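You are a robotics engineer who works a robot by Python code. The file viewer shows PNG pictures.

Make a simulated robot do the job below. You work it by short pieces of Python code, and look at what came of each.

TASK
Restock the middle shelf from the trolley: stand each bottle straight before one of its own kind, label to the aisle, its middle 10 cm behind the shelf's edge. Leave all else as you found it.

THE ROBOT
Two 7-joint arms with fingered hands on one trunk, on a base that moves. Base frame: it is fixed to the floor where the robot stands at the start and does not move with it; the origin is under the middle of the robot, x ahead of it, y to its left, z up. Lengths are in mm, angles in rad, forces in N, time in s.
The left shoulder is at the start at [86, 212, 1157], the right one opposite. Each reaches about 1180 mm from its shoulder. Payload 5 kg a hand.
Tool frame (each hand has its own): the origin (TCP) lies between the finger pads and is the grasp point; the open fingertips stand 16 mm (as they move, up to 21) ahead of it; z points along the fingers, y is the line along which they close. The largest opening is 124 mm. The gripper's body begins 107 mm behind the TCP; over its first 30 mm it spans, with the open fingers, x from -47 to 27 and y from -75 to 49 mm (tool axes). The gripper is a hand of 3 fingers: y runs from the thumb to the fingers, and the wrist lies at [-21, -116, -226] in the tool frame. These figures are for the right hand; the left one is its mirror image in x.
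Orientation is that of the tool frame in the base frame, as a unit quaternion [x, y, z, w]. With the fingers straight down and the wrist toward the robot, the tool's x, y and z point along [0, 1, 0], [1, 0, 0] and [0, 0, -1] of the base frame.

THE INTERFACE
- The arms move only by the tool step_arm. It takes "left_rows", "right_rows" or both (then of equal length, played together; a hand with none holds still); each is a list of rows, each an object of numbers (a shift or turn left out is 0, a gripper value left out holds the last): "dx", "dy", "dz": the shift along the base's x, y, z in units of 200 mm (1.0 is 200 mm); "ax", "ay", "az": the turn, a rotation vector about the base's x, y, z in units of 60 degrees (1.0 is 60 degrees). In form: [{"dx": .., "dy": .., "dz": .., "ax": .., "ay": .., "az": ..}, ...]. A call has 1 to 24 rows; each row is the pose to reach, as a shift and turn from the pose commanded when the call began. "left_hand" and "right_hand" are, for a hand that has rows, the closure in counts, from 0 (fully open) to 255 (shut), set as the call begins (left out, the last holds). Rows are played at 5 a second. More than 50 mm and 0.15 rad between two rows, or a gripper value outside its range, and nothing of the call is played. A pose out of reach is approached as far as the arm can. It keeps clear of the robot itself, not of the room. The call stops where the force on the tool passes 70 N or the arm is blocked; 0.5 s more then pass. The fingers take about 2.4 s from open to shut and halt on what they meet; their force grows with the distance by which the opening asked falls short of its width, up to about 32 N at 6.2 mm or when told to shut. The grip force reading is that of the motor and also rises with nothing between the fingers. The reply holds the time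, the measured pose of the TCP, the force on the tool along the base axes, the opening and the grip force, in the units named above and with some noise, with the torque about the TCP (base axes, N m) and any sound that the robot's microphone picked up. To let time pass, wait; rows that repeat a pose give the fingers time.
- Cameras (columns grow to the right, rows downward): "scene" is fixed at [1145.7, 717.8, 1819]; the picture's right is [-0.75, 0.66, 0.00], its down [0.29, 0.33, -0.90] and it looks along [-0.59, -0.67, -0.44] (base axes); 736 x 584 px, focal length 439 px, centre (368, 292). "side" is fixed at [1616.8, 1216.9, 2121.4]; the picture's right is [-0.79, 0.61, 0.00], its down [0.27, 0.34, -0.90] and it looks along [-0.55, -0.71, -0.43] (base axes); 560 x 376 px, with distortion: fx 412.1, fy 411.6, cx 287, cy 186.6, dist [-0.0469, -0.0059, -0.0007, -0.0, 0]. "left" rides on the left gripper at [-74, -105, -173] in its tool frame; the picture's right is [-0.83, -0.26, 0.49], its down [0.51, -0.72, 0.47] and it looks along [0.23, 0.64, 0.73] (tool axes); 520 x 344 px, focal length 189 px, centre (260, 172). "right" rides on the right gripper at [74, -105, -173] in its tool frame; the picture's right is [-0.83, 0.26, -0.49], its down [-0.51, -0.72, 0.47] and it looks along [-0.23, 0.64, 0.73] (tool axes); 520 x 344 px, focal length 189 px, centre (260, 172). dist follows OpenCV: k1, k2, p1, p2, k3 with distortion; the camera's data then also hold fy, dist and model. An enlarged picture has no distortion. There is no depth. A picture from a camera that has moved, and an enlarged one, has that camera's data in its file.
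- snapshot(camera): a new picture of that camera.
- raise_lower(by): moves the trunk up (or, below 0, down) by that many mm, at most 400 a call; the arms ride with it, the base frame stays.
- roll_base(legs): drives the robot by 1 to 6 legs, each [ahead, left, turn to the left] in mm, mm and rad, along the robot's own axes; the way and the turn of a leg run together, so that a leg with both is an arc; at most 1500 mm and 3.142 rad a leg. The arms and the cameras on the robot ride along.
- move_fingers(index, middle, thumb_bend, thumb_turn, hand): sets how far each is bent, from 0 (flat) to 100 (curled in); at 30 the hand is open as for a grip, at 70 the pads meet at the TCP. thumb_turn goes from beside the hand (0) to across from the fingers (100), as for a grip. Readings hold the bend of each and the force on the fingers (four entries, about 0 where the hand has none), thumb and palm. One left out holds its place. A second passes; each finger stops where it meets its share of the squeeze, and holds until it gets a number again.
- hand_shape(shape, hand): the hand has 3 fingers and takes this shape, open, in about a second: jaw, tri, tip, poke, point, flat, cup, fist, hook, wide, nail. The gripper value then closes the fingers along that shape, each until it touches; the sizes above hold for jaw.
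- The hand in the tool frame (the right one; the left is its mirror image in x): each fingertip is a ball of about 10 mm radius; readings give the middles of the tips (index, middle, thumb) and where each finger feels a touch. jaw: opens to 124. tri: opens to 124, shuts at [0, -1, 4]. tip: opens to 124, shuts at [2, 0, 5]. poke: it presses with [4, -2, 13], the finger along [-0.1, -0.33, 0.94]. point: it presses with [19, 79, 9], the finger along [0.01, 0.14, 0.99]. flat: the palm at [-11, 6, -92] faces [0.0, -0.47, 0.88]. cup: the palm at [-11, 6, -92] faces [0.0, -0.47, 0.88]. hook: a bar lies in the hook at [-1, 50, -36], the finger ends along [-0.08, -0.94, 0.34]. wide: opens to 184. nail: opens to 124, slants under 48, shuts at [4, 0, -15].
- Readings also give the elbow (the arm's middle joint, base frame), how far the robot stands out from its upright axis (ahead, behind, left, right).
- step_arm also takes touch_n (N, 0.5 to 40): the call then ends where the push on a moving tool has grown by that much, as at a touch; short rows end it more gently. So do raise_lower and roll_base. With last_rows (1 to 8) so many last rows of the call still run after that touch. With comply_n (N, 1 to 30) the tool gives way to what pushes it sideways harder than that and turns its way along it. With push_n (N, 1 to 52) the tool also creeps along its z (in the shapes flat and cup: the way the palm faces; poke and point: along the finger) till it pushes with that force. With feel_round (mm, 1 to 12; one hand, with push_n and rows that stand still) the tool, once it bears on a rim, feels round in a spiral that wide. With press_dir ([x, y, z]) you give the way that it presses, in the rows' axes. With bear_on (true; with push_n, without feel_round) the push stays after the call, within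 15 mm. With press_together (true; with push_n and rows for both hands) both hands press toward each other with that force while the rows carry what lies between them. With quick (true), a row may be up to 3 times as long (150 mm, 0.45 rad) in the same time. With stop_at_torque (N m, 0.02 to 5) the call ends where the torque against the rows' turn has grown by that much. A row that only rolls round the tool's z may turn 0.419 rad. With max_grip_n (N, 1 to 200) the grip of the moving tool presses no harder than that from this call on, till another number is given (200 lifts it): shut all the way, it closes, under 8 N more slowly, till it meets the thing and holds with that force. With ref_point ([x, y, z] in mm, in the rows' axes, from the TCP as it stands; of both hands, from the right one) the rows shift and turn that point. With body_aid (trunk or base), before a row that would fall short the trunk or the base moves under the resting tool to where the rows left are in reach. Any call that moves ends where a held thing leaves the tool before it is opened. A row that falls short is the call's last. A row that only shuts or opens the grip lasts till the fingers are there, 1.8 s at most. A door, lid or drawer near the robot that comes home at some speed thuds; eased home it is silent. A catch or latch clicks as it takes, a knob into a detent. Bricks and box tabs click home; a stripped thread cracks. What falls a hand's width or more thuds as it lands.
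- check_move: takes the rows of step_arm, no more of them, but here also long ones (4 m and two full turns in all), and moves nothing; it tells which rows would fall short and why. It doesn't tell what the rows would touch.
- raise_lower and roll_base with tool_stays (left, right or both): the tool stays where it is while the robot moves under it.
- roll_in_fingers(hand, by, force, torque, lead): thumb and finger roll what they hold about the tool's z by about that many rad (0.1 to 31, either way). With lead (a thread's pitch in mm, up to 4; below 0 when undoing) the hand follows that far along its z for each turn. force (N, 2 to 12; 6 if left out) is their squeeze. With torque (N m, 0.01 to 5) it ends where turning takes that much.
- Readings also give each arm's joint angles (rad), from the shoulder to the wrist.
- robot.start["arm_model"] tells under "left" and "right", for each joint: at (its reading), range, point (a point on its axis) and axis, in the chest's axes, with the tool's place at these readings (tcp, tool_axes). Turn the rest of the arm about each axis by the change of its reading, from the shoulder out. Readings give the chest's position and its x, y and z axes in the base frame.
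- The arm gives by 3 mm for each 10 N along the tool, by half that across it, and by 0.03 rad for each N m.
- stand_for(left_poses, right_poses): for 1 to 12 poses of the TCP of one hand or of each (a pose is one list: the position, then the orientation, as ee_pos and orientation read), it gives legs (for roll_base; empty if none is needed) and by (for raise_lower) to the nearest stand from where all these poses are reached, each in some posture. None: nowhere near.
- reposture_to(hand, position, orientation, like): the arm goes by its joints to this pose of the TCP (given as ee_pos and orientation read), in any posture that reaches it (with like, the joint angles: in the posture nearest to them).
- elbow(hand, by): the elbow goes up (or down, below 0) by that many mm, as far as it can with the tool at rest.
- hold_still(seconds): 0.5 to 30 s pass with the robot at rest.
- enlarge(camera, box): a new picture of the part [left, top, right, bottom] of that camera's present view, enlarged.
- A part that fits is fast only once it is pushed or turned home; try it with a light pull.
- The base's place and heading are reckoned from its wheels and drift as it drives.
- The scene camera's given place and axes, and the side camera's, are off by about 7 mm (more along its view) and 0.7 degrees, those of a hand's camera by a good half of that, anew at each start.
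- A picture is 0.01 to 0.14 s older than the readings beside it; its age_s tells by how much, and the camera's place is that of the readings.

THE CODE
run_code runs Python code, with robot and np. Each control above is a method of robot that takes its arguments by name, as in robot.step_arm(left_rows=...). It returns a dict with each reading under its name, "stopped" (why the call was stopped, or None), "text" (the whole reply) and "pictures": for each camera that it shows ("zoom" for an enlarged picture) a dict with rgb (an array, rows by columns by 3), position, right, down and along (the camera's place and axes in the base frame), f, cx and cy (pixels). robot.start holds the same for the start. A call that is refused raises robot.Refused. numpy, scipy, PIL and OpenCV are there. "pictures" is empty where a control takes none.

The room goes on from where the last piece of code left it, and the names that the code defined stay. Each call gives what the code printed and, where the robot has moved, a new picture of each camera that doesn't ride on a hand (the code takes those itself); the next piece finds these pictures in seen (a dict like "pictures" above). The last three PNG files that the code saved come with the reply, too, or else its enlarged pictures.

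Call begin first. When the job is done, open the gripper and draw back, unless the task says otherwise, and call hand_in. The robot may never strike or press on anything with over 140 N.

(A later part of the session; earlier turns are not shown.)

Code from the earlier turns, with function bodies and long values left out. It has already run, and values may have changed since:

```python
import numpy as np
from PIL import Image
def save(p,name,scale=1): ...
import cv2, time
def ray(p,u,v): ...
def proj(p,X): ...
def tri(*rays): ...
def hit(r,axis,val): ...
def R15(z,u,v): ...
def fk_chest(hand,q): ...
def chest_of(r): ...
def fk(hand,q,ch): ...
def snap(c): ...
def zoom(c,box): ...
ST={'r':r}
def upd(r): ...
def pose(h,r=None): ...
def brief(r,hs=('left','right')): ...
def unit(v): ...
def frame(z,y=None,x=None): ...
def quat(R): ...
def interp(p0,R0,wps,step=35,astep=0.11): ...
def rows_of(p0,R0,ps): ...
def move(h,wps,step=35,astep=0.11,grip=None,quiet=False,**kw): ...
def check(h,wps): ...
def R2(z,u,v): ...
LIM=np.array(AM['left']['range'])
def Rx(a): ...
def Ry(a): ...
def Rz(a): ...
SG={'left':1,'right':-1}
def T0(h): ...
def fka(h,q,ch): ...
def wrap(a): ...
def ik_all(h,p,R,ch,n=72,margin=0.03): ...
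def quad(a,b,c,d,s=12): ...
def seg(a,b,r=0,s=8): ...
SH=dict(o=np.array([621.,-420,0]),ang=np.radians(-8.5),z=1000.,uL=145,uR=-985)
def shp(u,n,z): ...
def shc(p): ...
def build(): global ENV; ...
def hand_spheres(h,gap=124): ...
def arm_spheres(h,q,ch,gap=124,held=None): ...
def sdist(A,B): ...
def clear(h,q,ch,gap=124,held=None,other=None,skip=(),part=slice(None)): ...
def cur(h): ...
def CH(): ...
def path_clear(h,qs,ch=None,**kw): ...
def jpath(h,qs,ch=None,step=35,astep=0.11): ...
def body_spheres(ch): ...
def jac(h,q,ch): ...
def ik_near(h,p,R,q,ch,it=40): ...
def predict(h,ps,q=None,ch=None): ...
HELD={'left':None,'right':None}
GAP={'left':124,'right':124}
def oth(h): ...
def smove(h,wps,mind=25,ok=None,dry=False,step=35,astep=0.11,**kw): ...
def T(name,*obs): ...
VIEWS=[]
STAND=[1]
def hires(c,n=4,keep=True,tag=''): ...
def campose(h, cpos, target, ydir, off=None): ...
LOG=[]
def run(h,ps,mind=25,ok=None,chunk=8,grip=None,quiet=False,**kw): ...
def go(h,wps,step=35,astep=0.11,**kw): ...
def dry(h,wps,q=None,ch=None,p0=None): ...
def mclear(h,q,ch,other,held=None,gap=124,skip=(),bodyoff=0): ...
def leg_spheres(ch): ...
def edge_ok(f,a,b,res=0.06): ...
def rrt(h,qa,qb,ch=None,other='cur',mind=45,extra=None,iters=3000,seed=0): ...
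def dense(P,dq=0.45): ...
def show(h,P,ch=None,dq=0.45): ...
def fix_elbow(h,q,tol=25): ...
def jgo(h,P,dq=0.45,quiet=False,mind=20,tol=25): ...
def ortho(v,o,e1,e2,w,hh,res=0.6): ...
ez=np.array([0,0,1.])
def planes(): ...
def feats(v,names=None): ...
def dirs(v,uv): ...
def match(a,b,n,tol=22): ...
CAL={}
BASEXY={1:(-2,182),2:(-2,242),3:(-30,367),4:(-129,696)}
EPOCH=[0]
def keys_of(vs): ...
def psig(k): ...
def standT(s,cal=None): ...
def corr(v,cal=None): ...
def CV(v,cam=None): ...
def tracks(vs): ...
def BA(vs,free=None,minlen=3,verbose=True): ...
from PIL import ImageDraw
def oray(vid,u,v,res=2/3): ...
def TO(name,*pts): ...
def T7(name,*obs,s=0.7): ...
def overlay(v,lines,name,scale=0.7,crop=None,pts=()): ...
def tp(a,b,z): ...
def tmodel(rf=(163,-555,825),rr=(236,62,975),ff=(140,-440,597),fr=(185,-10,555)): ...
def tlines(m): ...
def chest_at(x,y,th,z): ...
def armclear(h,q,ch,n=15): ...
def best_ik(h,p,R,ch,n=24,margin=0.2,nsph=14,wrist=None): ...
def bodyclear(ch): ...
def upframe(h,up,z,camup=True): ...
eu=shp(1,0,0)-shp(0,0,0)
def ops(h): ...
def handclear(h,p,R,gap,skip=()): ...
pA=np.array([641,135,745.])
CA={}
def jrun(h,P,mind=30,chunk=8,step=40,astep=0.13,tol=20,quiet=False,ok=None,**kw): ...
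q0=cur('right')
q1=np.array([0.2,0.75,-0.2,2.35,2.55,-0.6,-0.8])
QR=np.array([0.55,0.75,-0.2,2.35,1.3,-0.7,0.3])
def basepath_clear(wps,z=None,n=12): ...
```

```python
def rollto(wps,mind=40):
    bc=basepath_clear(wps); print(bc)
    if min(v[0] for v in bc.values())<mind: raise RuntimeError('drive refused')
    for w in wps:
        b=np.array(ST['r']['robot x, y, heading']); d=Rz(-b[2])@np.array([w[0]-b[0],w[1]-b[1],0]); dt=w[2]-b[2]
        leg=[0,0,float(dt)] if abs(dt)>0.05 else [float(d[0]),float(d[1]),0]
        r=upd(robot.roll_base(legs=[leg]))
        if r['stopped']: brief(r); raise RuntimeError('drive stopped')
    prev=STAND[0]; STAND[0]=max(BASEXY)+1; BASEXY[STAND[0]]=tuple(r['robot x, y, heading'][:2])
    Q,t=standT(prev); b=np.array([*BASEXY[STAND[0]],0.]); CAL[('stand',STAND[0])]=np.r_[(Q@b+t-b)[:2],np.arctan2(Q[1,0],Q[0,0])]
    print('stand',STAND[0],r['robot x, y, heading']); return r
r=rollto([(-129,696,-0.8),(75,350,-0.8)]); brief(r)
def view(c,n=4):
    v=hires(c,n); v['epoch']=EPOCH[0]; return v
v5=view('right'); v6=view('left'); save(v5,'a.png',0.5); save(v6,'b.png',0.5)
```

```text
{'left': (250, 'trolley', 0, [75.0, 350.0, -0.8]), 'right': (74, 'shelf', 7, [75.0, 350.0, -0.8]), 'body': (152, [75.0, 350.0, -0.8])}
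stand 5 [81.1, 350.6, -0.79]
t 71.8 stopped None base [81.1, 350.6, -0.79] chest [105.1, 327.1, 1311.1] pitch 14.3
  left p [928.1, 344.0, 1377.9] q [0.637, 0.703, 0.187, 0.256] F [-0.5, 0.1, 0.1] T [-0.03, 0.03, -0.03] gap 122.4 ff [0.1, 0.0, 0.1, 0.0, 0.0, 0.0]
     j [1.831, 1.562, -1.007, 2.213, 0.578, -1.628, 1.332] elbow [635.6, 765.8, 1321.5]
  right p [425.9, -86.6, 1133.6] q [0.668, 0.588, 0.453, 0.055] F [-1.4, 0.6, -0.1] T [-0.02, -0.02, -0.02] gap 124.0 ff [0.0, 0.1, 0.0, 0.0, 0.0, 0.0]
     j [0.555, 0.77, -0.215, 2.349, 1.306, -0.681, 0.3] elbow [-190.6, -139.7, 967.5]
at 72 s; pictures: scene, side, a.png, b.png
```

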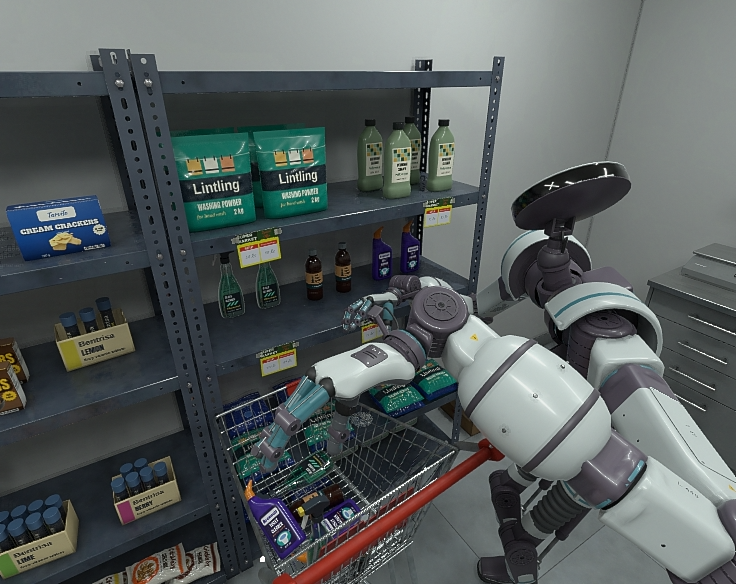

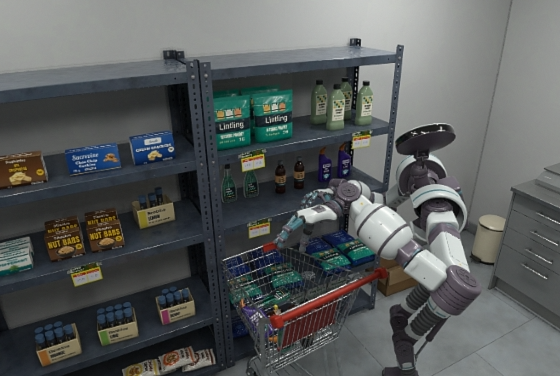

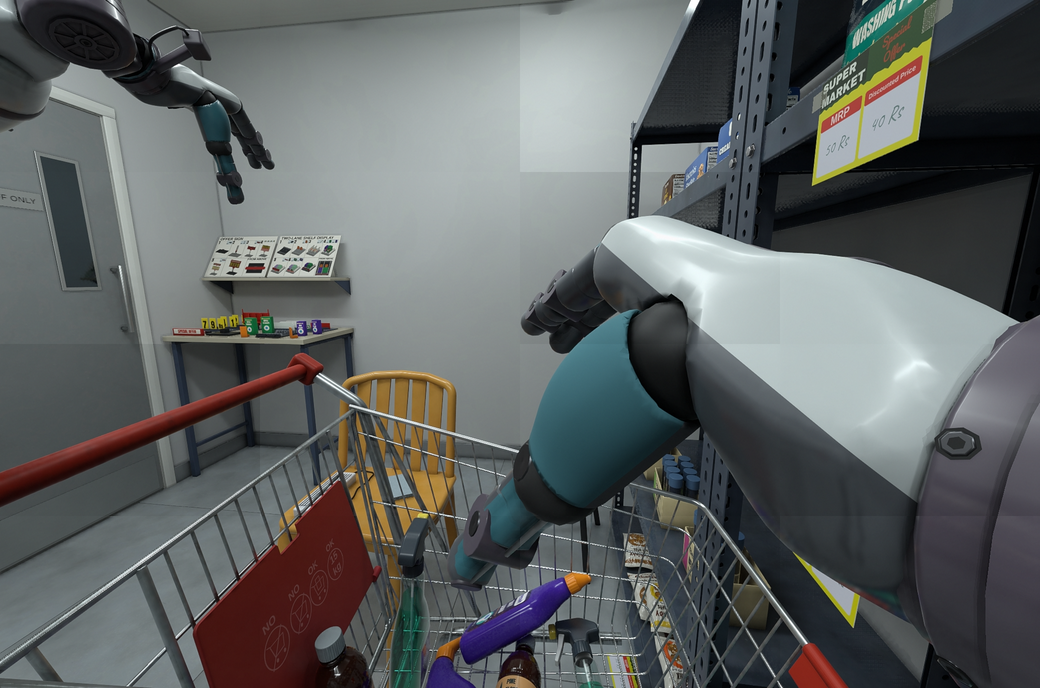

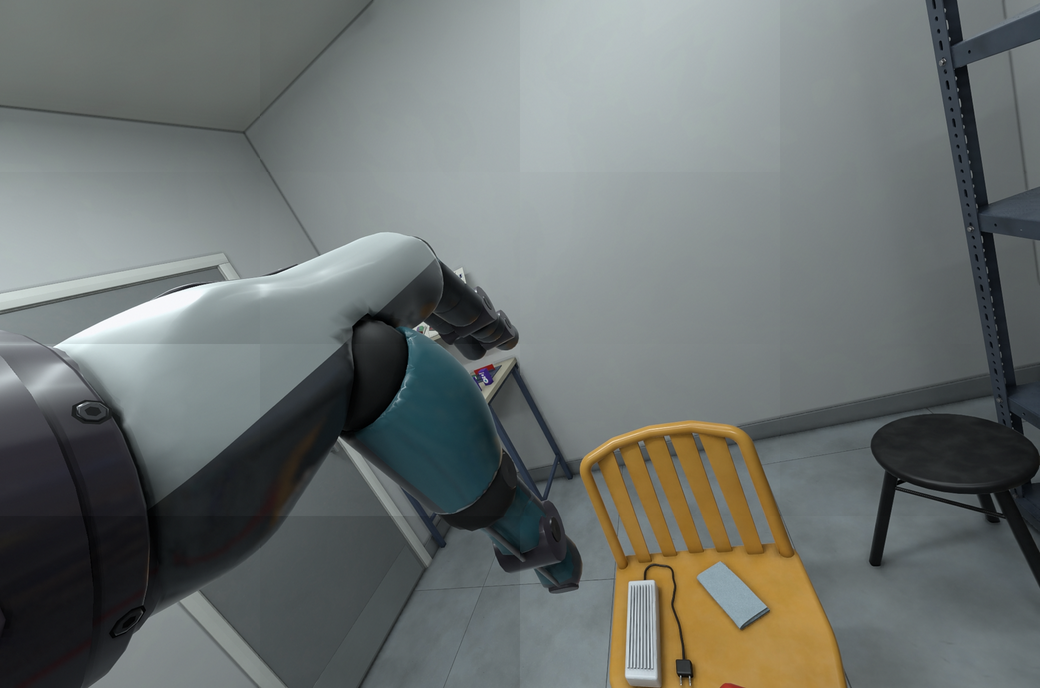

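```python
def pick_ik(h,p,R,qref=None,ch=None,margin=0.2,cap=90,wrist=-1,n=48,other='cur',nsph=None,wd=12,verbose=False):
    ch=ch or CH(); qref=cur(h) if qref is None else qref; o=oth(h) if isinstance(other,str) else other; best=(-1e9,None,None)
    for q in ik_all(h,np.array(p,float),R,ch,n,margin):
        if q[1]>1.9 or (wrist and q[5]*wrist<0.15): continue
        if nsph: c=armclear(h,q,ch,nsph)
        else: c=mclear(h,q,ch,o,HELD[h],GAP[h])
        if nsph and o is not None: c=min(c,sdist(arm_spheres(h,q,ch)[0],o).min())
        mg=np.minimum(q-LIM[:,0],LIM[:,1]-q); mg[3]=1
        s=min(c,cap)-wd*np.linalg.norm(q-qref)-60*max(0,0.45-mg.min())-40*max(0,q[1]-1.25)
        if s>best[0]: best=(s,q,c)
    if verbose and best[1] is not None: print('ik',best[1],'clear %.0f'%best[2],'E',fka(h,best[1],ch)['E'].round())
    return best[1]
def plan_to(h,q,mind=55,extra=None,seed=0):
    a=cur(h); same=a[5]*q[5]>0
    lim=min(0.3,abs(a[5])-0.02,abs(q[5])-0.02); l2=max(1.4,a[1]+.02,q[1]+.02)
    ex=lambda x: (not same or x[5]*np.sign(a[5])>lim) and x[1]<l2 and (extra is None or extra(x))
    return rrt(h,a,q,mind=mind,extra=ex,seed=seed)
def reach(h,p,R,mind=55,go_=True,extra=None,**kw):
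    q=pick_ik(h,p,R,verbose=True,**kw)
    if q is None: raise RuntimeError('no ik')
    P=plan_to(h,q,mind,extra)
    if P is None: raise RuntimeError('no path')
    if not go_: show(h,P); return P
    return jrun(h,P,quiet=True)
for cpos,t,yd in [([150,-20,1230],[50,-550,1000],[-1,0,0]),([200,0,1250],[-50,-550,1000],[-1,0,-0.5]),([150,0,1250],[100,-550,1000],[-1,0,-0.8]),([300,-50,1280],[100,-550,1000],[-1,0,0])]:
    p,R=campose('right',cpos,t,yd); print(p); pick_ik('right',p,R,verbose=True,wrist=0)
for cpos,t,yd in [([600,150,1300],[400,-550,1000],[1,0,0]),([700,0,1300],[400,-550,1000],[1,0,-0.6]),([600,-50,1250],[680,-50,600],[0.6,0.6,0]),([700,-150,1200],[680,-50,600],[0.3,1,0])]:
    p,R=campose('left',cpos,t,yd); print(p); pick_ik('left',p,R,verbose=True,wrist=0,other=None)
```

```text
[  89.807 -118.299 1047.945]
[ 165.154 -102.105 1063.479]
[ 187.333 -108.438 1067.579]
[ 213.999 -118.924 1094.842]
[ 587.221   41.398 1114.333]
ik [ 1.201  1.278 -0.871  2.309  1.299 -0.808  1.54 ] clear 117 E [ 687.  679. 1211.]
[ 599.007  -62.154 1120.091]
ik [ 1.537  1.001 -1.15   1.933  1.761 -1.016  1.6  ] clear 100 E [ 733.  540. 1208.]
[ 552.824   62.489 1072.375]
ik [ 2.44   0.677 -2.139  2.079  1.91  -1.524  2.642] clear 126 E [ 713.  405. 1478.]
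[ 581.63   -55.551 1046.709]
ik [ 2.341  0.435 -2.208  1.615  2.27  -1.529  2.791] clear 155 E [ 687.  288. 1462.]
at 72 s; pictures: none, as the robot has not moved
```

```python
rng=np.random.default_rng(1); zone=np.array([[550,0,1150,0],[550,-200,1150,0],[400,-300,1150,0],[550,100,1300,0],[250,-300,1150,0],[100,-300,1150,0]],float); c0=[]
for _ in range(6000):
    q=rng.uniform([-1,0.15,-1.2,1.2,0.5,-1.3,-0.5],[1.2,1.2,1.0,2.35,2.0,-0.5,1.2])
    A,k=arm_spheres('right',q,CH()); z=sdist(A,zone).min()
    if z<200: continue
    c=mclear('right',q,CH(),oth('right'))
    if c>90: c0.append((min(z,280)+min(c,130)-40*np.linalg.norm(q-cur('right')),round(z),round(c),q,k['E'].round(),k['p'].round()))
c0.sort(key=lambda a:-a[0])
for a in c0[:8]: print(*a[1:])
```

```text
358 133 [-0.176  0.765 -0.274  1.981  1.546 -0.666  0.48 ] [-369.   44.  984.] [204.  39. 688.]
347 151 [ 0.149  0.807 -0.536  1.68   1.596 -0.705  0.454] [-299.  -38.  961.] [221. -31. 590.]
331 161 [-0.015  0.654 -0.381  2.075  1.613 -1.162  0.564] [-311.   48.  931.] [228. 166. 787.]
366 157 [-0.248  0.786 -0.38   2.235  1.626 -0.516  0.54 ] [-387.   56. 1000.] [241. 150. 816.]
308 163 [-0.067  0.69  -0.318  2.135  1.715 -1.179  0.56 ] [-331.   46.  948.] [209. 161. 828.]
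293 126 [ 0.224  0.794 -0.495  1.755  0.934 -0.596  0.599] [-279.  -55.  956.] [ 265. -146.  592.]
296 128 [-0.07   0.679 -0.211  2.024  0.917 -1.158  0.375] [-331.   48.  947.] [146.  -6. 628.]
353 161 [ 0.291  0.578 -0.54   1.567  0.969 -0.855  0.591] [-206.   -9.  893.] [291. -52. 511.]
at 72 s; pictures: none, as the robot has not moved
```

```python
QRP=np.array([-0.05,0.72,-0.35,2.08,1.5,-0.7,0.45])
P=plan_to('right',QRP); show('right',P); jrun('right',P,quiet=True)
p,R=campose('left',[560,130,1300],[330,-550,1000],[1,0,0]); reach('left',p,R); v7=view('left')
p,R=campose('left',[700,0,1300],[450,-550,1000],[1,0,-0.6]); reach('left',p,R); v8=view('left')
brief(ST['r']); save(v7,'a.png',0.7); save(v8,'b.png',0.7)
```

```text
[ 0.149  0.722 -0.119  2.222  1.345 -0.669  0.288] E [-285.  -25.  943.] W [ 128. -172. 1012.] p [356. -96. 929.] 58
[ 0.112  0.717 -0.11   2.21   1.348 -0.668  0.287] E [-293.  -15.  944.] W [ 119. -169.  997.] p [346. -94. 910.] 54
[ 0.055  0.717 -0.185  2.167  1.397 -0.678  0.338] E [-307.    2.  946.] W [ 112. -143.  945.] p [328. -45. 853.] 61
[-0.05  0.72 -0.35  2.08  1.5  -0.7   0.45] E [-332.   33.  954.] W [ 85. -70. 846.] p [277.  71. 758.] 123
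Traceback (most recent call last):
  File "code37", line 4, in <module>
    p,R=campose('left',[560,130,1300],[330,-550,1000],[1,0,0]); reach('left',p,R); v7=view('left')
                                                                ~~~~~^^^^^^^^^^^^
  File "code35", line 21, in reach
    if q is None: raise RuntimeError('no ik')
                  ^^^^^^^^^^^^^^^^^^^^^^^^^^^
RuntimeError: no ik
at 77 s; pictures: scene, side
```

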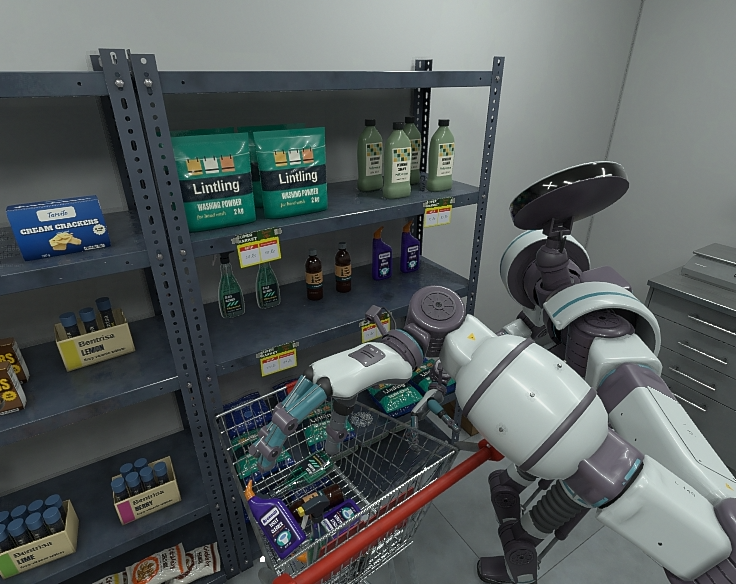

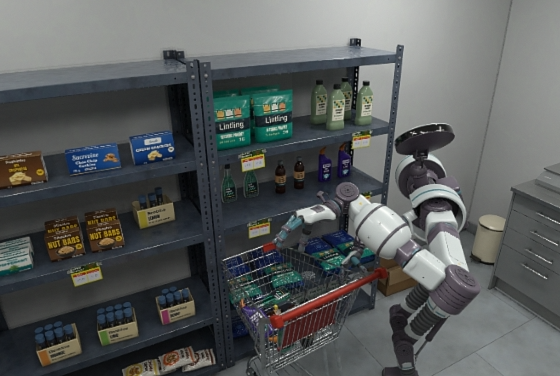

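```python
p,R=campose('left',[620,130,1300],[380,-550,1000],[1,0,0]); reach('left',p,R); v7=view('left')
p,R=campose('left',[700,0,1300],[450,-550,1000],[1,0,-0.6]); reach('left',p,R); v8=view('left')
brief(ST['r']); save(v7,'a.png',0.7); save(v8,'b.png',0.7)
```

```text
ik [ 1.28   1.246 -0.943  2.238  1.405 -0.806  1.43 ] clear 112 E [ 697.  659. 1213.]
ik [ 1.527  1.011 -1.143  1.956  1.678 -0.999  1.673] clear 100 E [ 733.  541. 1208.]
t 84.6 stopped None base [82.8, 349.4, -0.794] chest [108.2, 323.0, 1311.1] pitch 14.4
  left p [609.9, -67.6, 1116.1] q [0.642, 0.525, -0.551, -0.092] F [-0.3, 0.0, -0.4] T [0.0, -0.03, -0.01] gap 122.4 ff [0.0, 0.0, 0.0, 0.0, 0.0, 0.1]
     j [1.524, 1.009, -1.136, 1.951, 1.679, -1.005, 1.669] elbow [734.4, 539.9, 1206.7]
  right p [276.5, 67.0, 755.9] q [0.747, 0.287, 0.43, -0.418] F [-0.7, -0.2, -0.5] T [0.01, 0.01, 0.04] gap 124.0 ff [0.0, 0.0, 0.0, 0.0, 0.1, 0.1]
     j [-0.066, 0.686, -0.314, 2.077, 1.485, -0.738, 0.442] elbow [-328.3, 44.0, 946.3]
at 85 s; pictures: scene, side, a.png, b.png
```

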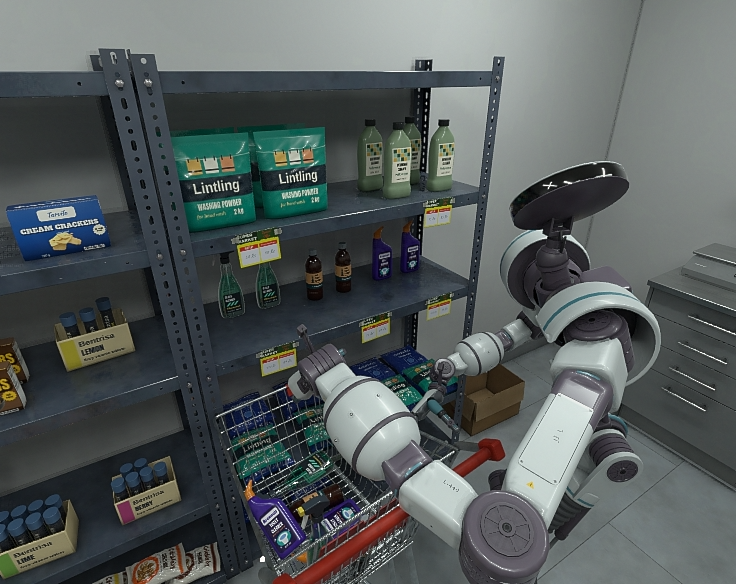

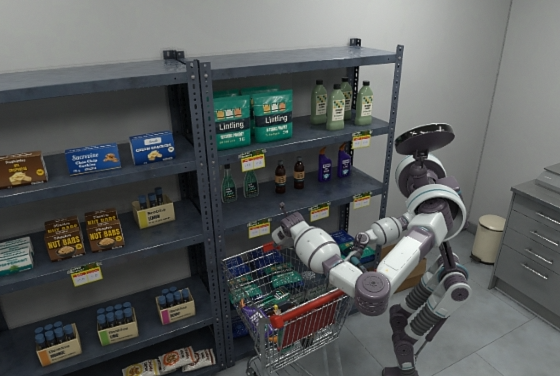

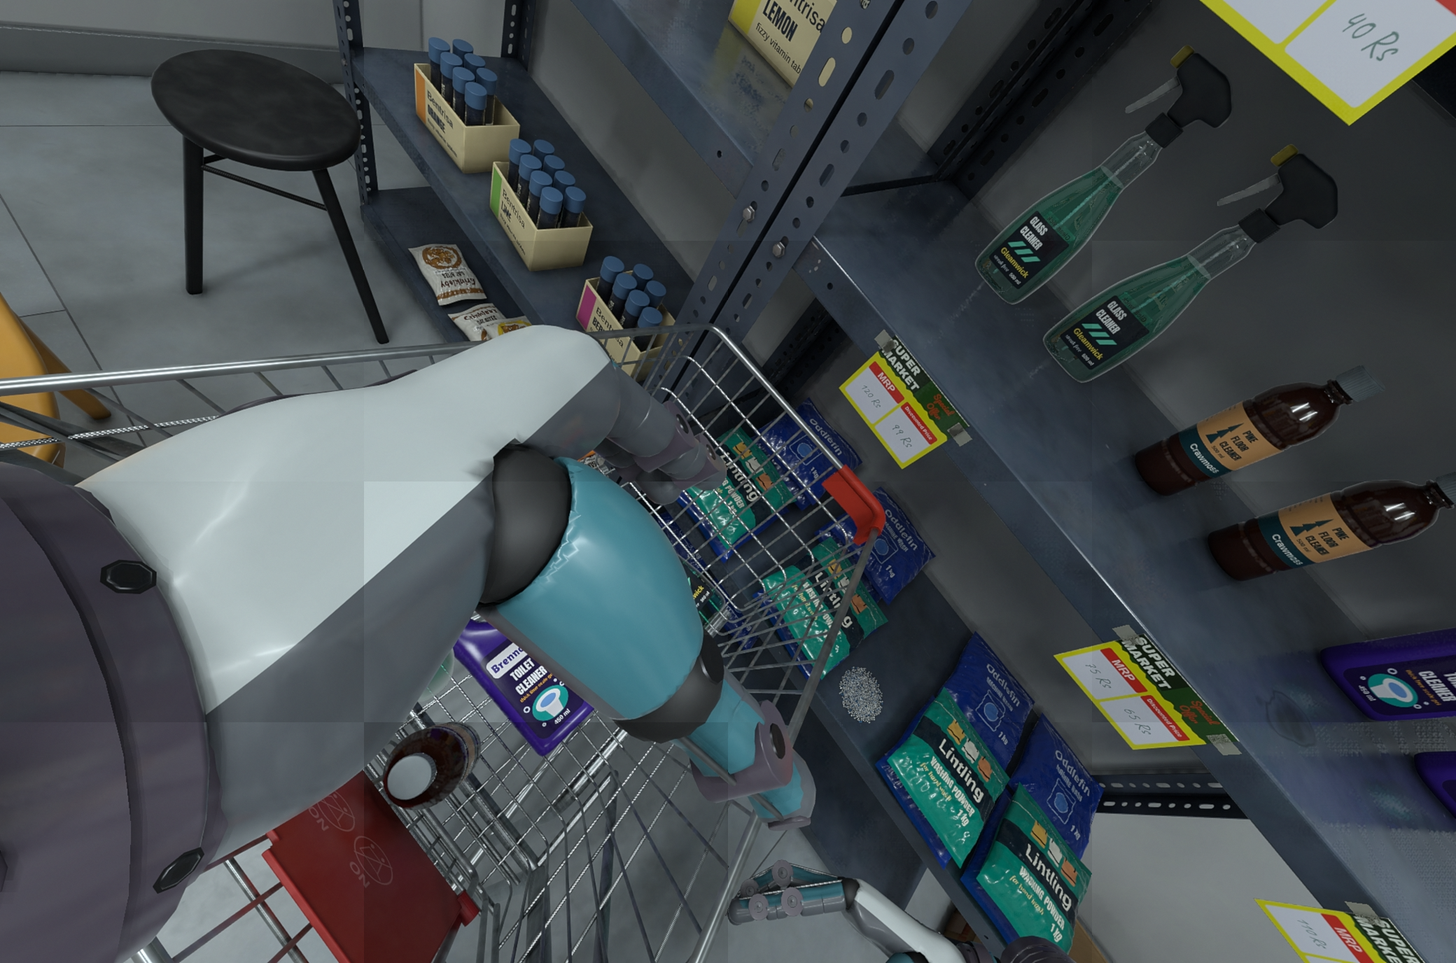

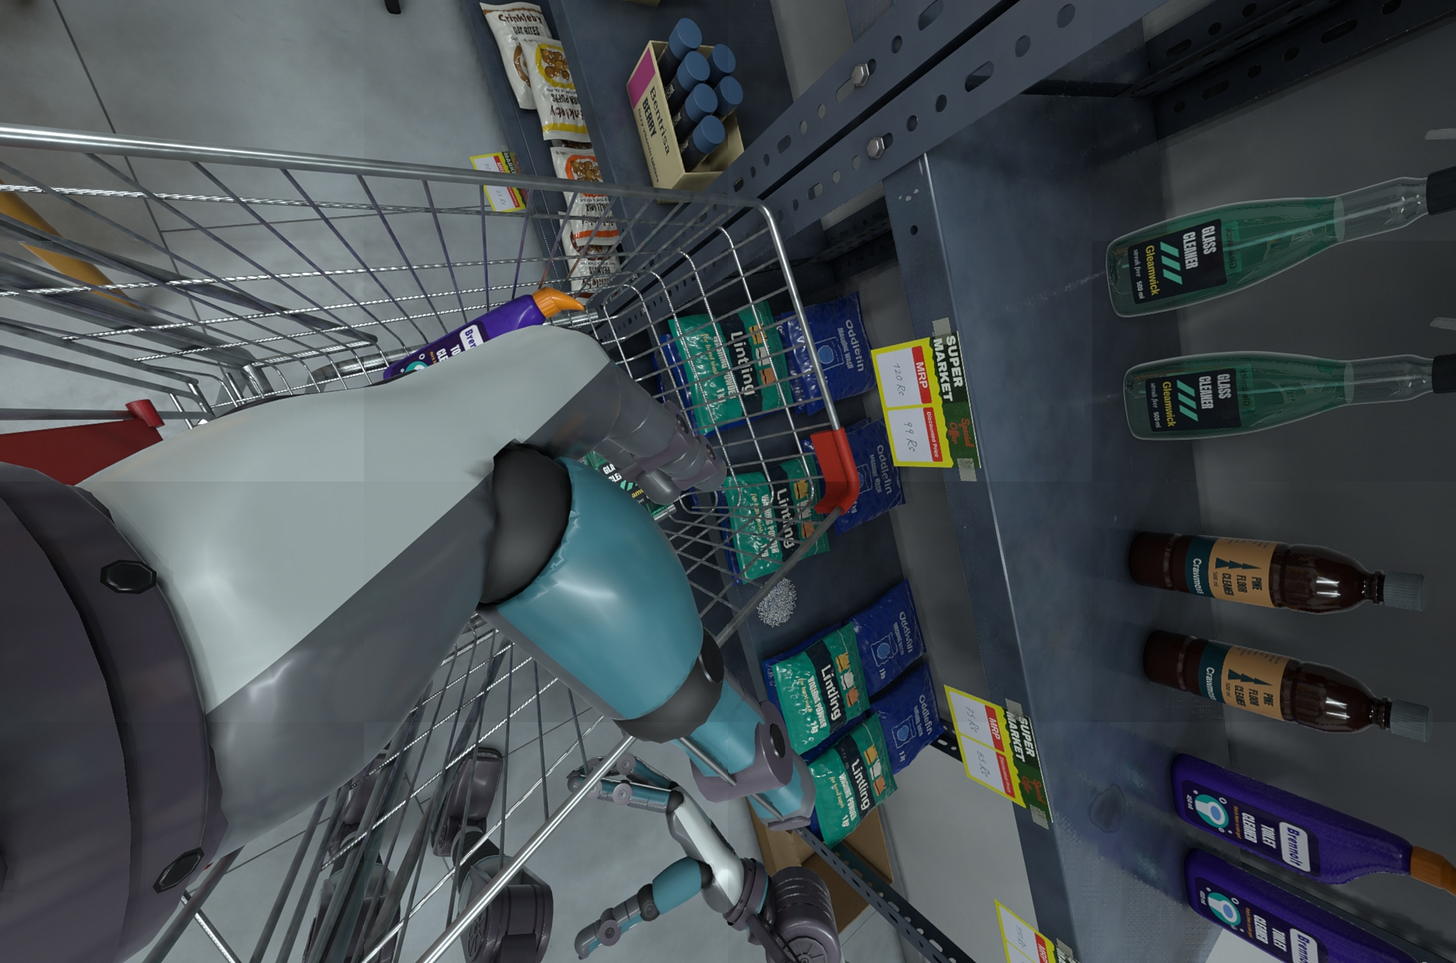

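```python
p,R=campose('left',[420,-60,1200],[150,-550,1130],[1,-0.3,0.2]); reach('left',p,R); v9=view('left')
p,R=campose('left',[640,-100,1250],[680,-30,600],[0.6,0.6,0]); reach('left',p,R); v10=view('left')
save(v9,'a.png',0.7); save(v10,'b.png',0.7)
```

```text
ik [ 1.867  0.627 -1.864  2.057  0.064 -0.432  2.596] clear 111 E [ 737.  346. 1267.]
ik [ 2.404  0.614 -2.111  1.89   2.008 -1.647  2.507] clear 159 E [ 711.  368. 1472.]
at 99 s; pictures: scene, side, a.png, b.png
```

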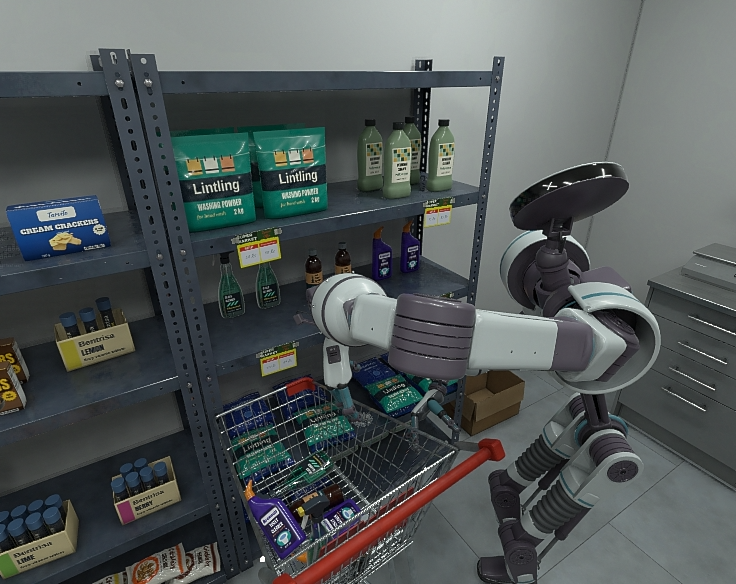

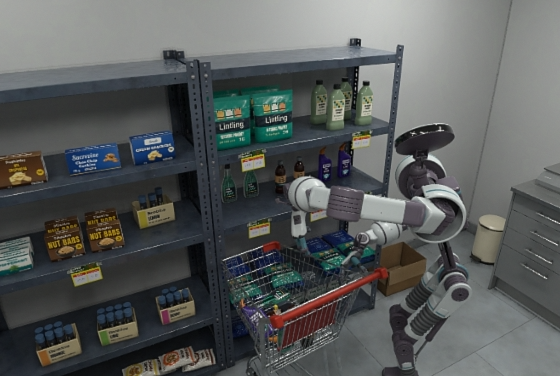

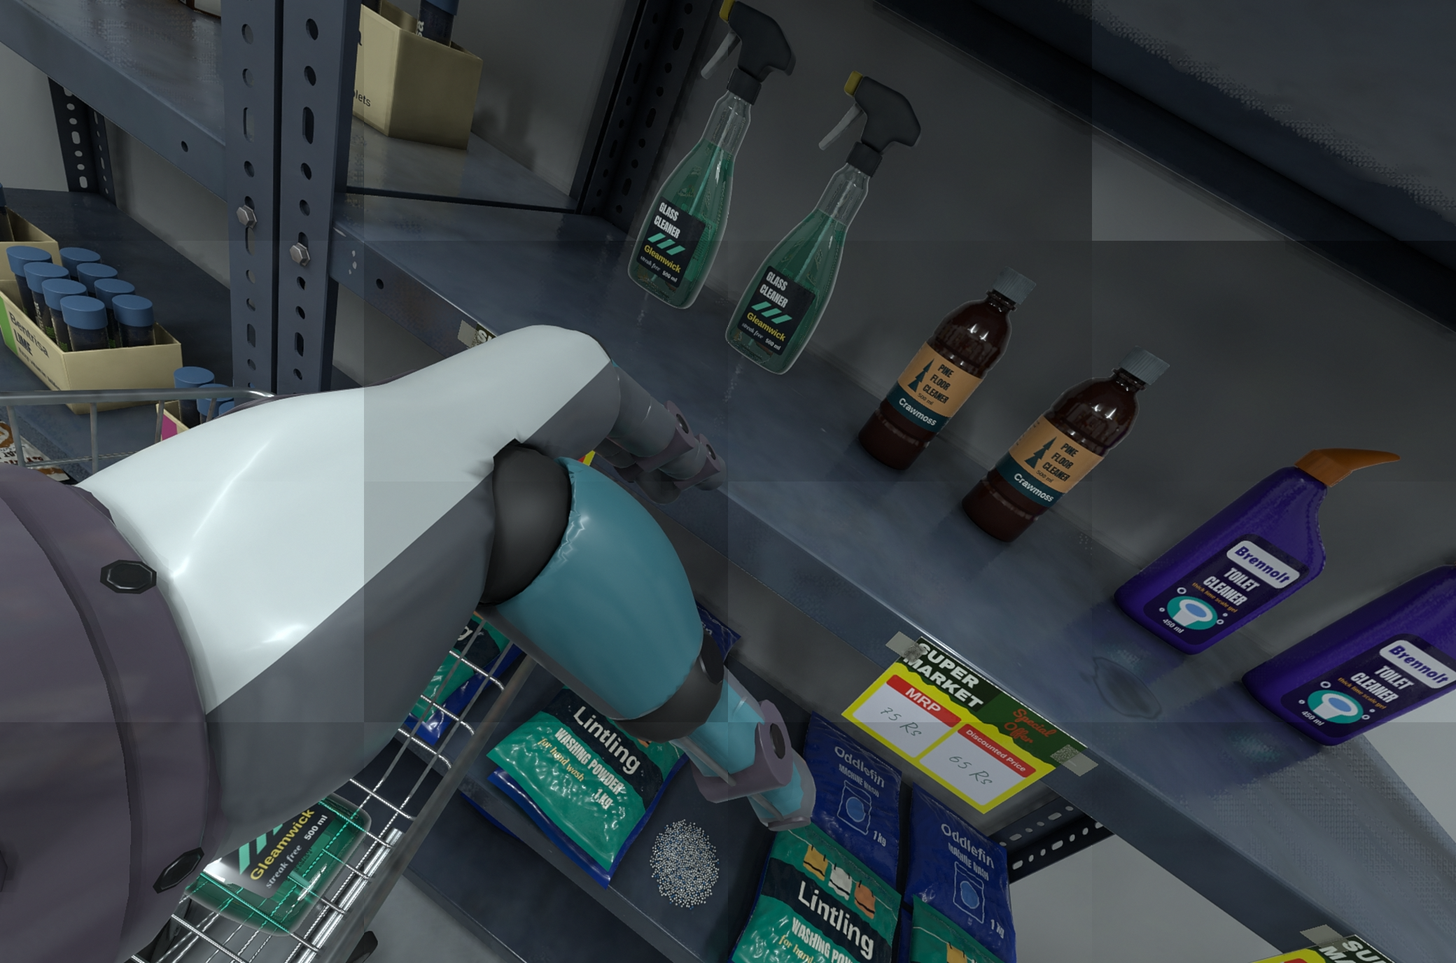

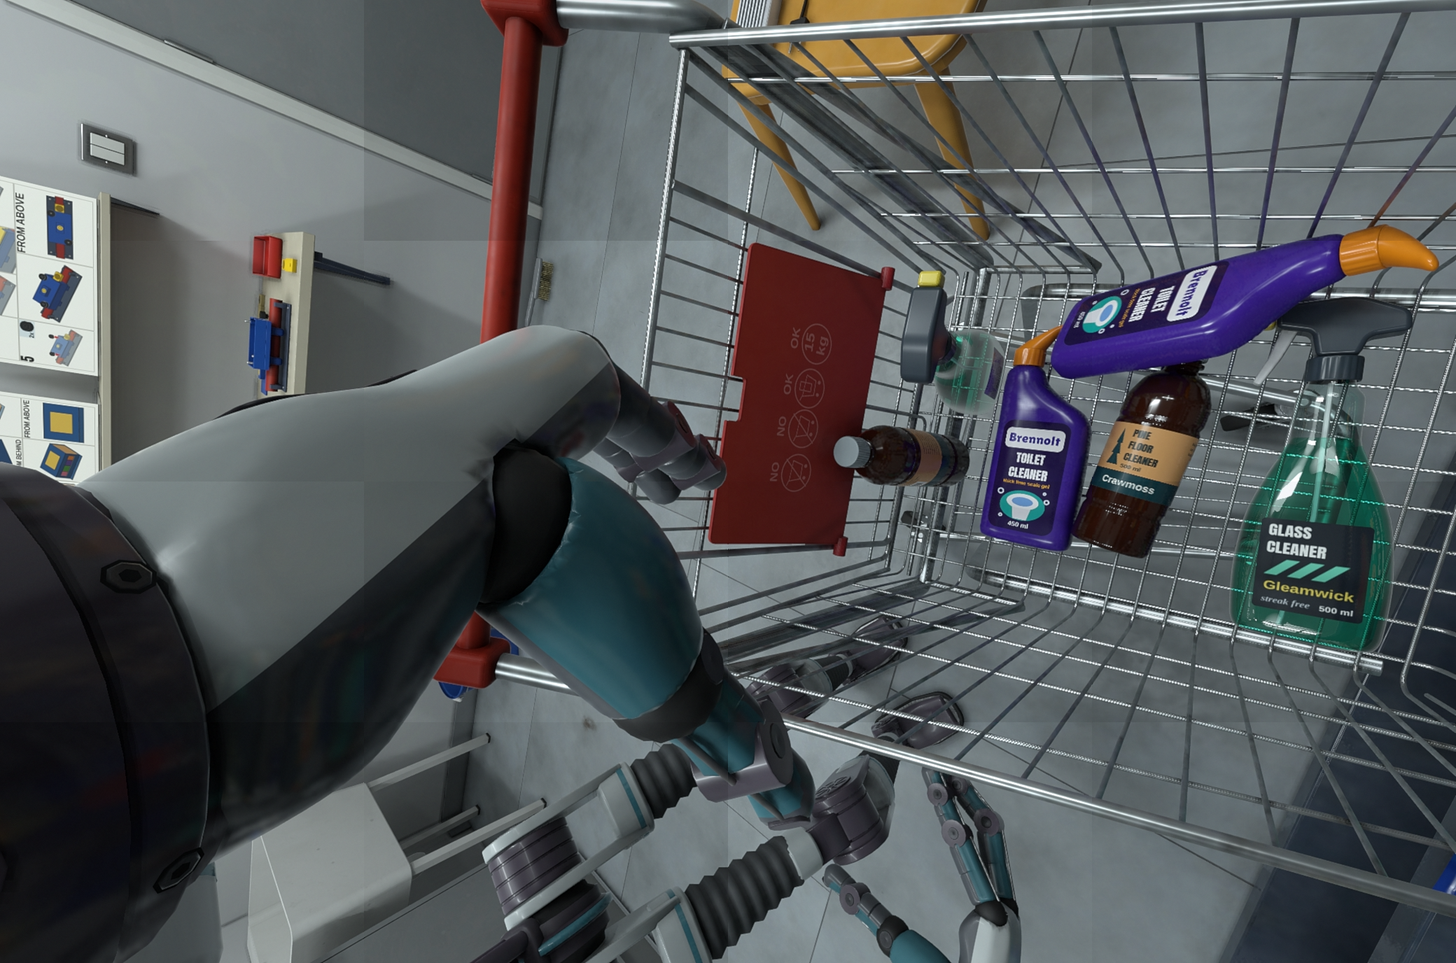

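```python
t0=time.time()
for v in VIEWS: feats(v)
print(time.time()-t0)
USE=[v for v in VIEWS if v['id']!=6]
X,G=BA(USE,verbose=2); print(time.time()-t0)
```

```text
27.46103048324585
tracks 2447 good 1981 median err 0.00018
('cam', 'right') [ 2.4  2.3  3.8 -7.1  1.1 -4.3] +- [0.9 1.  1.  2.  1.9 1.8]
('stand', 1) [-0.4 -1.2 -0.2] +- [1.2 2.  2.5]
('view', 0) [ 0.  -0.  -0.1 -1.3  0.4 -1.2] +- [0.7 0.7 0.6 1.6 1.4 1.7]
('view', 1) [-0.5  0.4  0.2  0.5 -0.6  0.8] +- [0.5 0.5 0.5 1.1 1.2 1.3]
('view', 2) [ 0.3  0.1 -0.4  0.7  1.4  0.4] +- [0.5 0.6 0.5 1.1 1.1 1.1]
('view', 3) [ 0.  -0.4  0.6  0.7 -1.6 -0. ] +- [0.5 0.5 0.5 1.1 1.1 1.1]
('cam', 'scene') [ 0.7  3.1  8.4 -1.2  0.9  5.3] +- [3.  1.9 2.8 1.4 2.6 1.5]
('stand', 5) [-0.4 -6.   4.5] +- [1.8 2.  3.3]
('view', 5) [ 0.2  0.1 -0.2 -1.3  0.5 -0.3] +- [0.7 0.7 0.6 1.6 1.7 1.6]
('cam', 'left') [ 0.7 -1.7 -3.7 -2.2  1.1 -1.9] +- [0.7 1.  0.8 1.5 1.9 1.8]
('view', 7) [ 0.2  0.3 -0.4  0.1  1.  -0.3] +- [0.5 0.4 0.5 1.1 1.1 1.1]
('view', 8) [ 0.4 -0.1 -0.6 -0.9 -0.4  1.3] +- [0.5 0.5 0.5 1.2 1.2 1.1]
('view', 9) [-0.4 -0.1  0.6  0.8  1.3  0.2] +- [0.6 0.5 0.6 1.2 1.2 1.2]
('view', 10) [-0.1 -0.2  0.4 -0.1 -1.8 -1.4] +- [0.6 0.6 0.6 1.6 1.5 1.6]
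51.68726706504822
at 99 s; pictures: none, as the robot has not moved
```

```python
Xs=np.array([shc(p) for p in X]); nm=np.array([g[0][1] for g in G])
m=(np.abs(Xs[:,1])<30)&(Xs[:,2]>880)&(Xs[:,2]<1450)&(Xs[:,0]<250)
P_=Xs[m]
for u0,u1,z0,z1 in [(-160,40,880,1010),(-560,-380,880,1010),(-1000,-760,880,1010),(-160,40,1280,1420),(-1000,-700,1280,1420),(130,250,880,1450)]:
    k=(P_[:,0]>u0)&(P_[:,0]<u1)&(P_[:,2]>z0)&(P_[:,2]<z1)
    if k.sum()>2: print((u0,z0),k.sum(),np.median(P_[k],0),np.percentile(P_[k,1],[10,90]))
m=(Xs[:,1]<-150)&(Xs[:,1]>-350)&(Xs[:,2]>990)&(Xs[:,2]<1300)&(Xs[:,0]<100)
L_=Xs[m]
for u0 in range(-900,100,40):
    k=(L_[:,0]>u0)&(L_[:,0]<=u0+40)
    if k.sum()>2: print(u0,k.sum(),np.median(L_[k],0))
def gridimg(im,res,x0,y0,dx,dy,st=50,col=(255,255,0),scale=1):
    I=Image.fromarray(im); d=ImageDraw.Draw(I); H_,W_=im.shape[:2]
    xs=np.arange(np.ceil(min(x0,x0+dx*W_*res)/st)*st,max(x0,x0+dx*W_*res),st); ys=np.arange(np.ceil(min(y0,y0+dy*H_*res)/st)*st,max(y0,y0+dy*H_*res),st)
    for x in xs:
        u=(x-x0)/dx/res; d.text((u+2,0),'%d'%x,fill=col)
        for y in ys: v=(y-y0)/dy/res; d.line([u-3,v,u+3,v],fill=col); d.line([u,v-3,u,v+3],fill=col)
    for y in ys: d.text((0,(y-y0)/dy/res),'%d'%y,fill=col)
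    return np.array(I)
def bright(im,g=0.65): return (255*(im/255.)**g).astype(np.uint8)
ims=[gridimg(bright(ortho(CV(VIEWS[i]),shp(250,0,1060),-eu,-ez,1350,190,0.8)[0]),0.8,250,1060,-1,-1) for i in (4,7,8,9,1)]
Image.fromarray(np.vstack(ims)).save('a.png')
```

```text
(-160, 880) 111 [-40.079   9.932 983.898] [ 9.067 11.5  ]
(-560, 880) 183 [-425.542   19.227  980.855] [18.243 20.426]
(-160, 1280) 64 [ -20.509   10.422 1380.689] [ 9.926 11.907]
-860 7 [-822.78  -212.039 1067.195]
-820 34 [-792.618 -212.306 1090.643]
-700 34 [-667.176 -215.184 1080.053]
-660 73 [-645.157 -216.094 1079.295]
-500 36 [-469.28  -202.424 1099.161]
-460 79 [-445.301 -199.052 1100.468]
-380 18 [-345.164 -211.712 1123.173]
-340 112 [-317.896 -201.847 1102.422]
-300 3 [-295.467 -233.225 1125.291]
-220 4 [-187.168 -259.546 1018.378]
-180 84 [-151.849 -245.455 1075.306]
-140 64 [-130.948 -246.775 1087.56 ]
-60 18 [ -24.929 -250.846 1058.022]
-20 85 [  -1.785 -249.204 1083.774]
at 99 s; pictures: a.png
```

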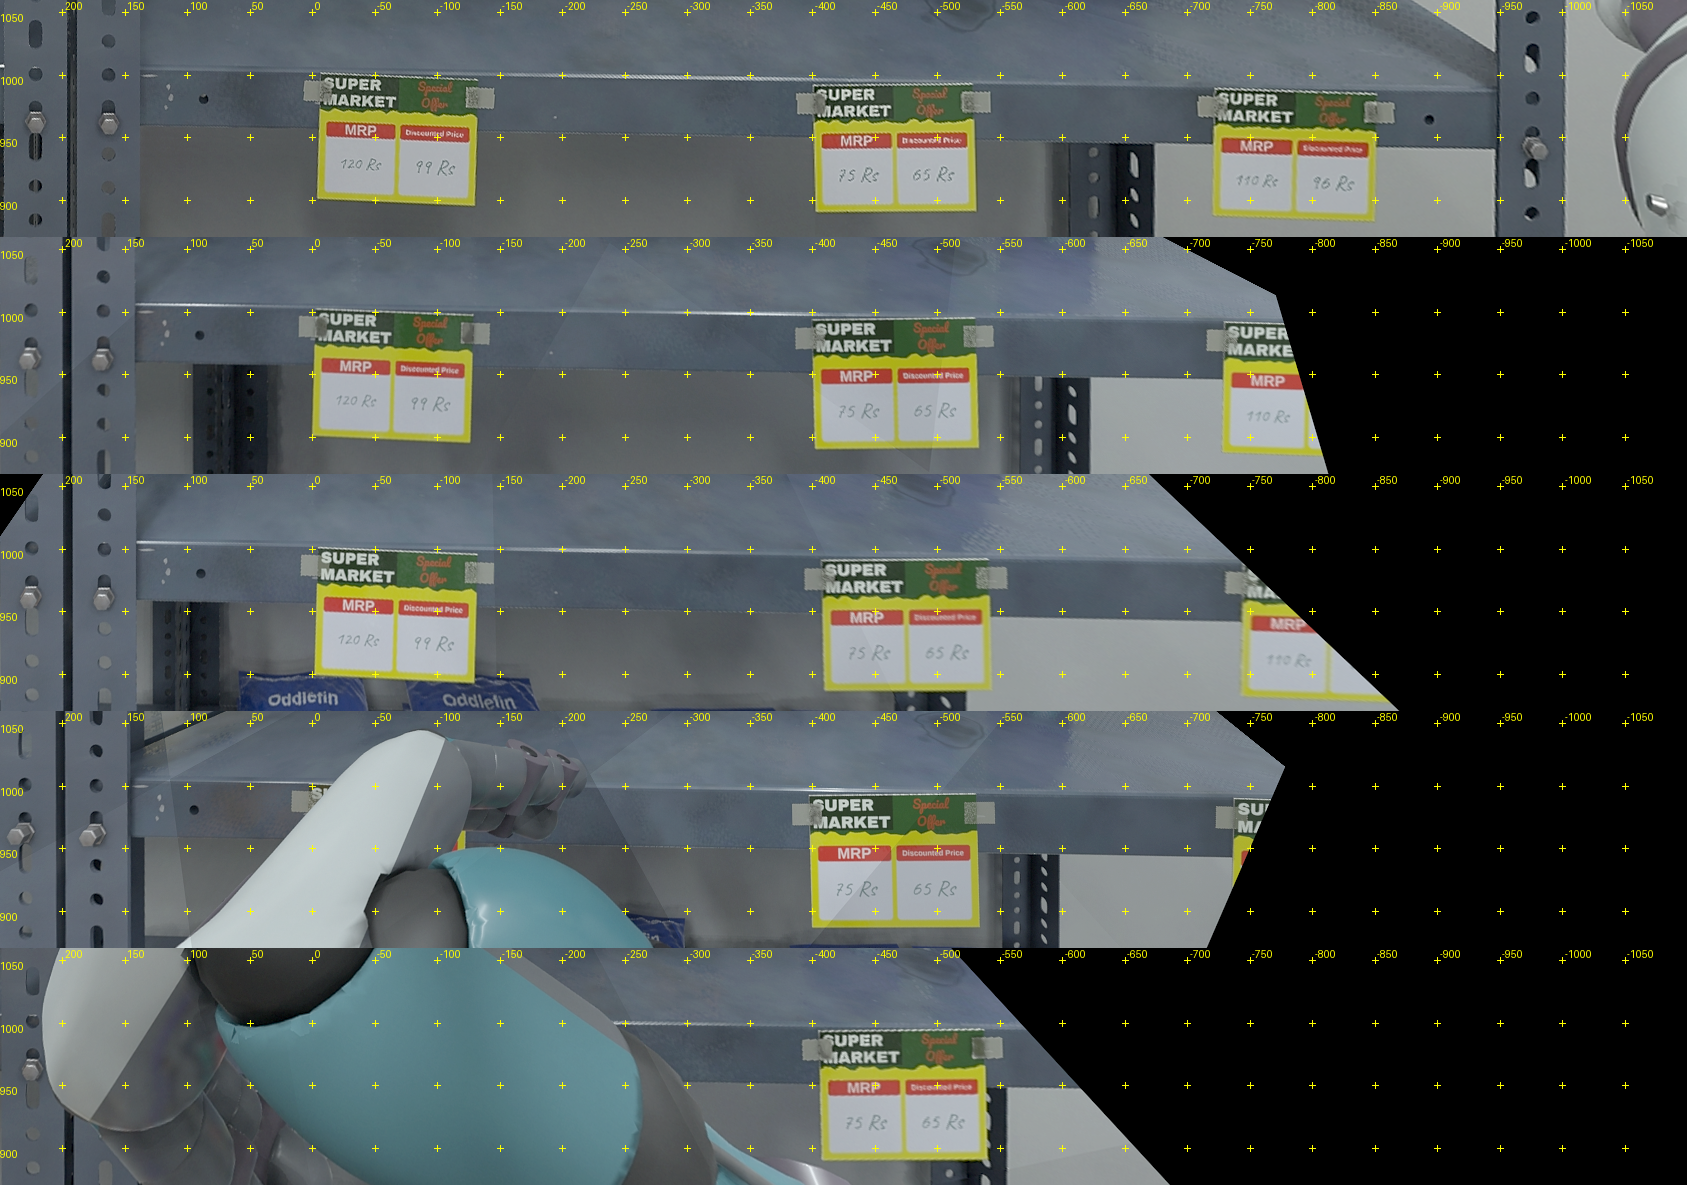

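```python
PL=planes()
def planes(): return PL
m=(np.abs(Xs[:,1]-15)<15)&(Xs[:,2]>890)&(Xs[:,2]<1005)&(Xs[:,0]<20)
P_=X[m]
for _ in range(3):
    c=np.polyfit(P_[:,0],P_[:,1],1); e=P_[:,1]-np.polyval(c,P_[:,0]); P_=P_[np.abs(e)<2.5*e.std()]
print(c,np.degrees(np.arctan(c[0])),e.std(),len(P_),P_[:,0].min(),P_[:,0].max())
SH['ang']=np.arctan(c[0]); SH['o']=np.array([621,np.polyval(c,621)-1.0,0]); nin=shp(0,-1,0)-shp(0,0,0); eu=shp(1,0,0)-shp(0,0,0)
Xs=np.array([shc(p) for p in X]); L_=Xs[(Xs[:,1]<-150)&(Xs[:,1]>-350)&(Xs[:,2]>1020)&(Xs[:,2]<1200)&(Xs[:,0]<100)]
for n,u0,u1 in [('s1',-60,40),('s2',-200,-80),('b1',-370,-270),('b2',-510,-410),('p1',-710,-610),('p2',-860,-750)]:
    k=(L_[:,0]>u0)&(L_[:,0]<u1); print(n,k.sum(),np.percentile(L_[k,1],[50,90]))
ims=[gridimg(bright(ortho(CV(VIEWS[i]),shp(250,0,1040),-eu,-ez,1350,110,0.8)[0]),0.8,250,1040,-1,-1) for i in (4,7,8,9)]
ims+=[gridimg(bright(ortho(CV(VIEWS[4]),shp(250,0,1440),-eu,-ez,1350,170,0.8)[0]),0.8,250,1440,-1,-1)]
Image.fromarray(np.vstack(ims)).save('a.png')
```

```text
[  -0.174 -302.886] -9.866558839708732 0.39979794203304986 290 -112.64608123593428 618.4046334825417
s1 98 [-257.195 -256.504]
s2 136 [-257.207 -256.451]
b1 132 [-218.338 -214.502]
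b2 115 [-218.05  -214.198]
p1 107 [-239.23  -238.418]
p2 41 [-239.242 -238.102]
at 99 s; pictures: a.png
```

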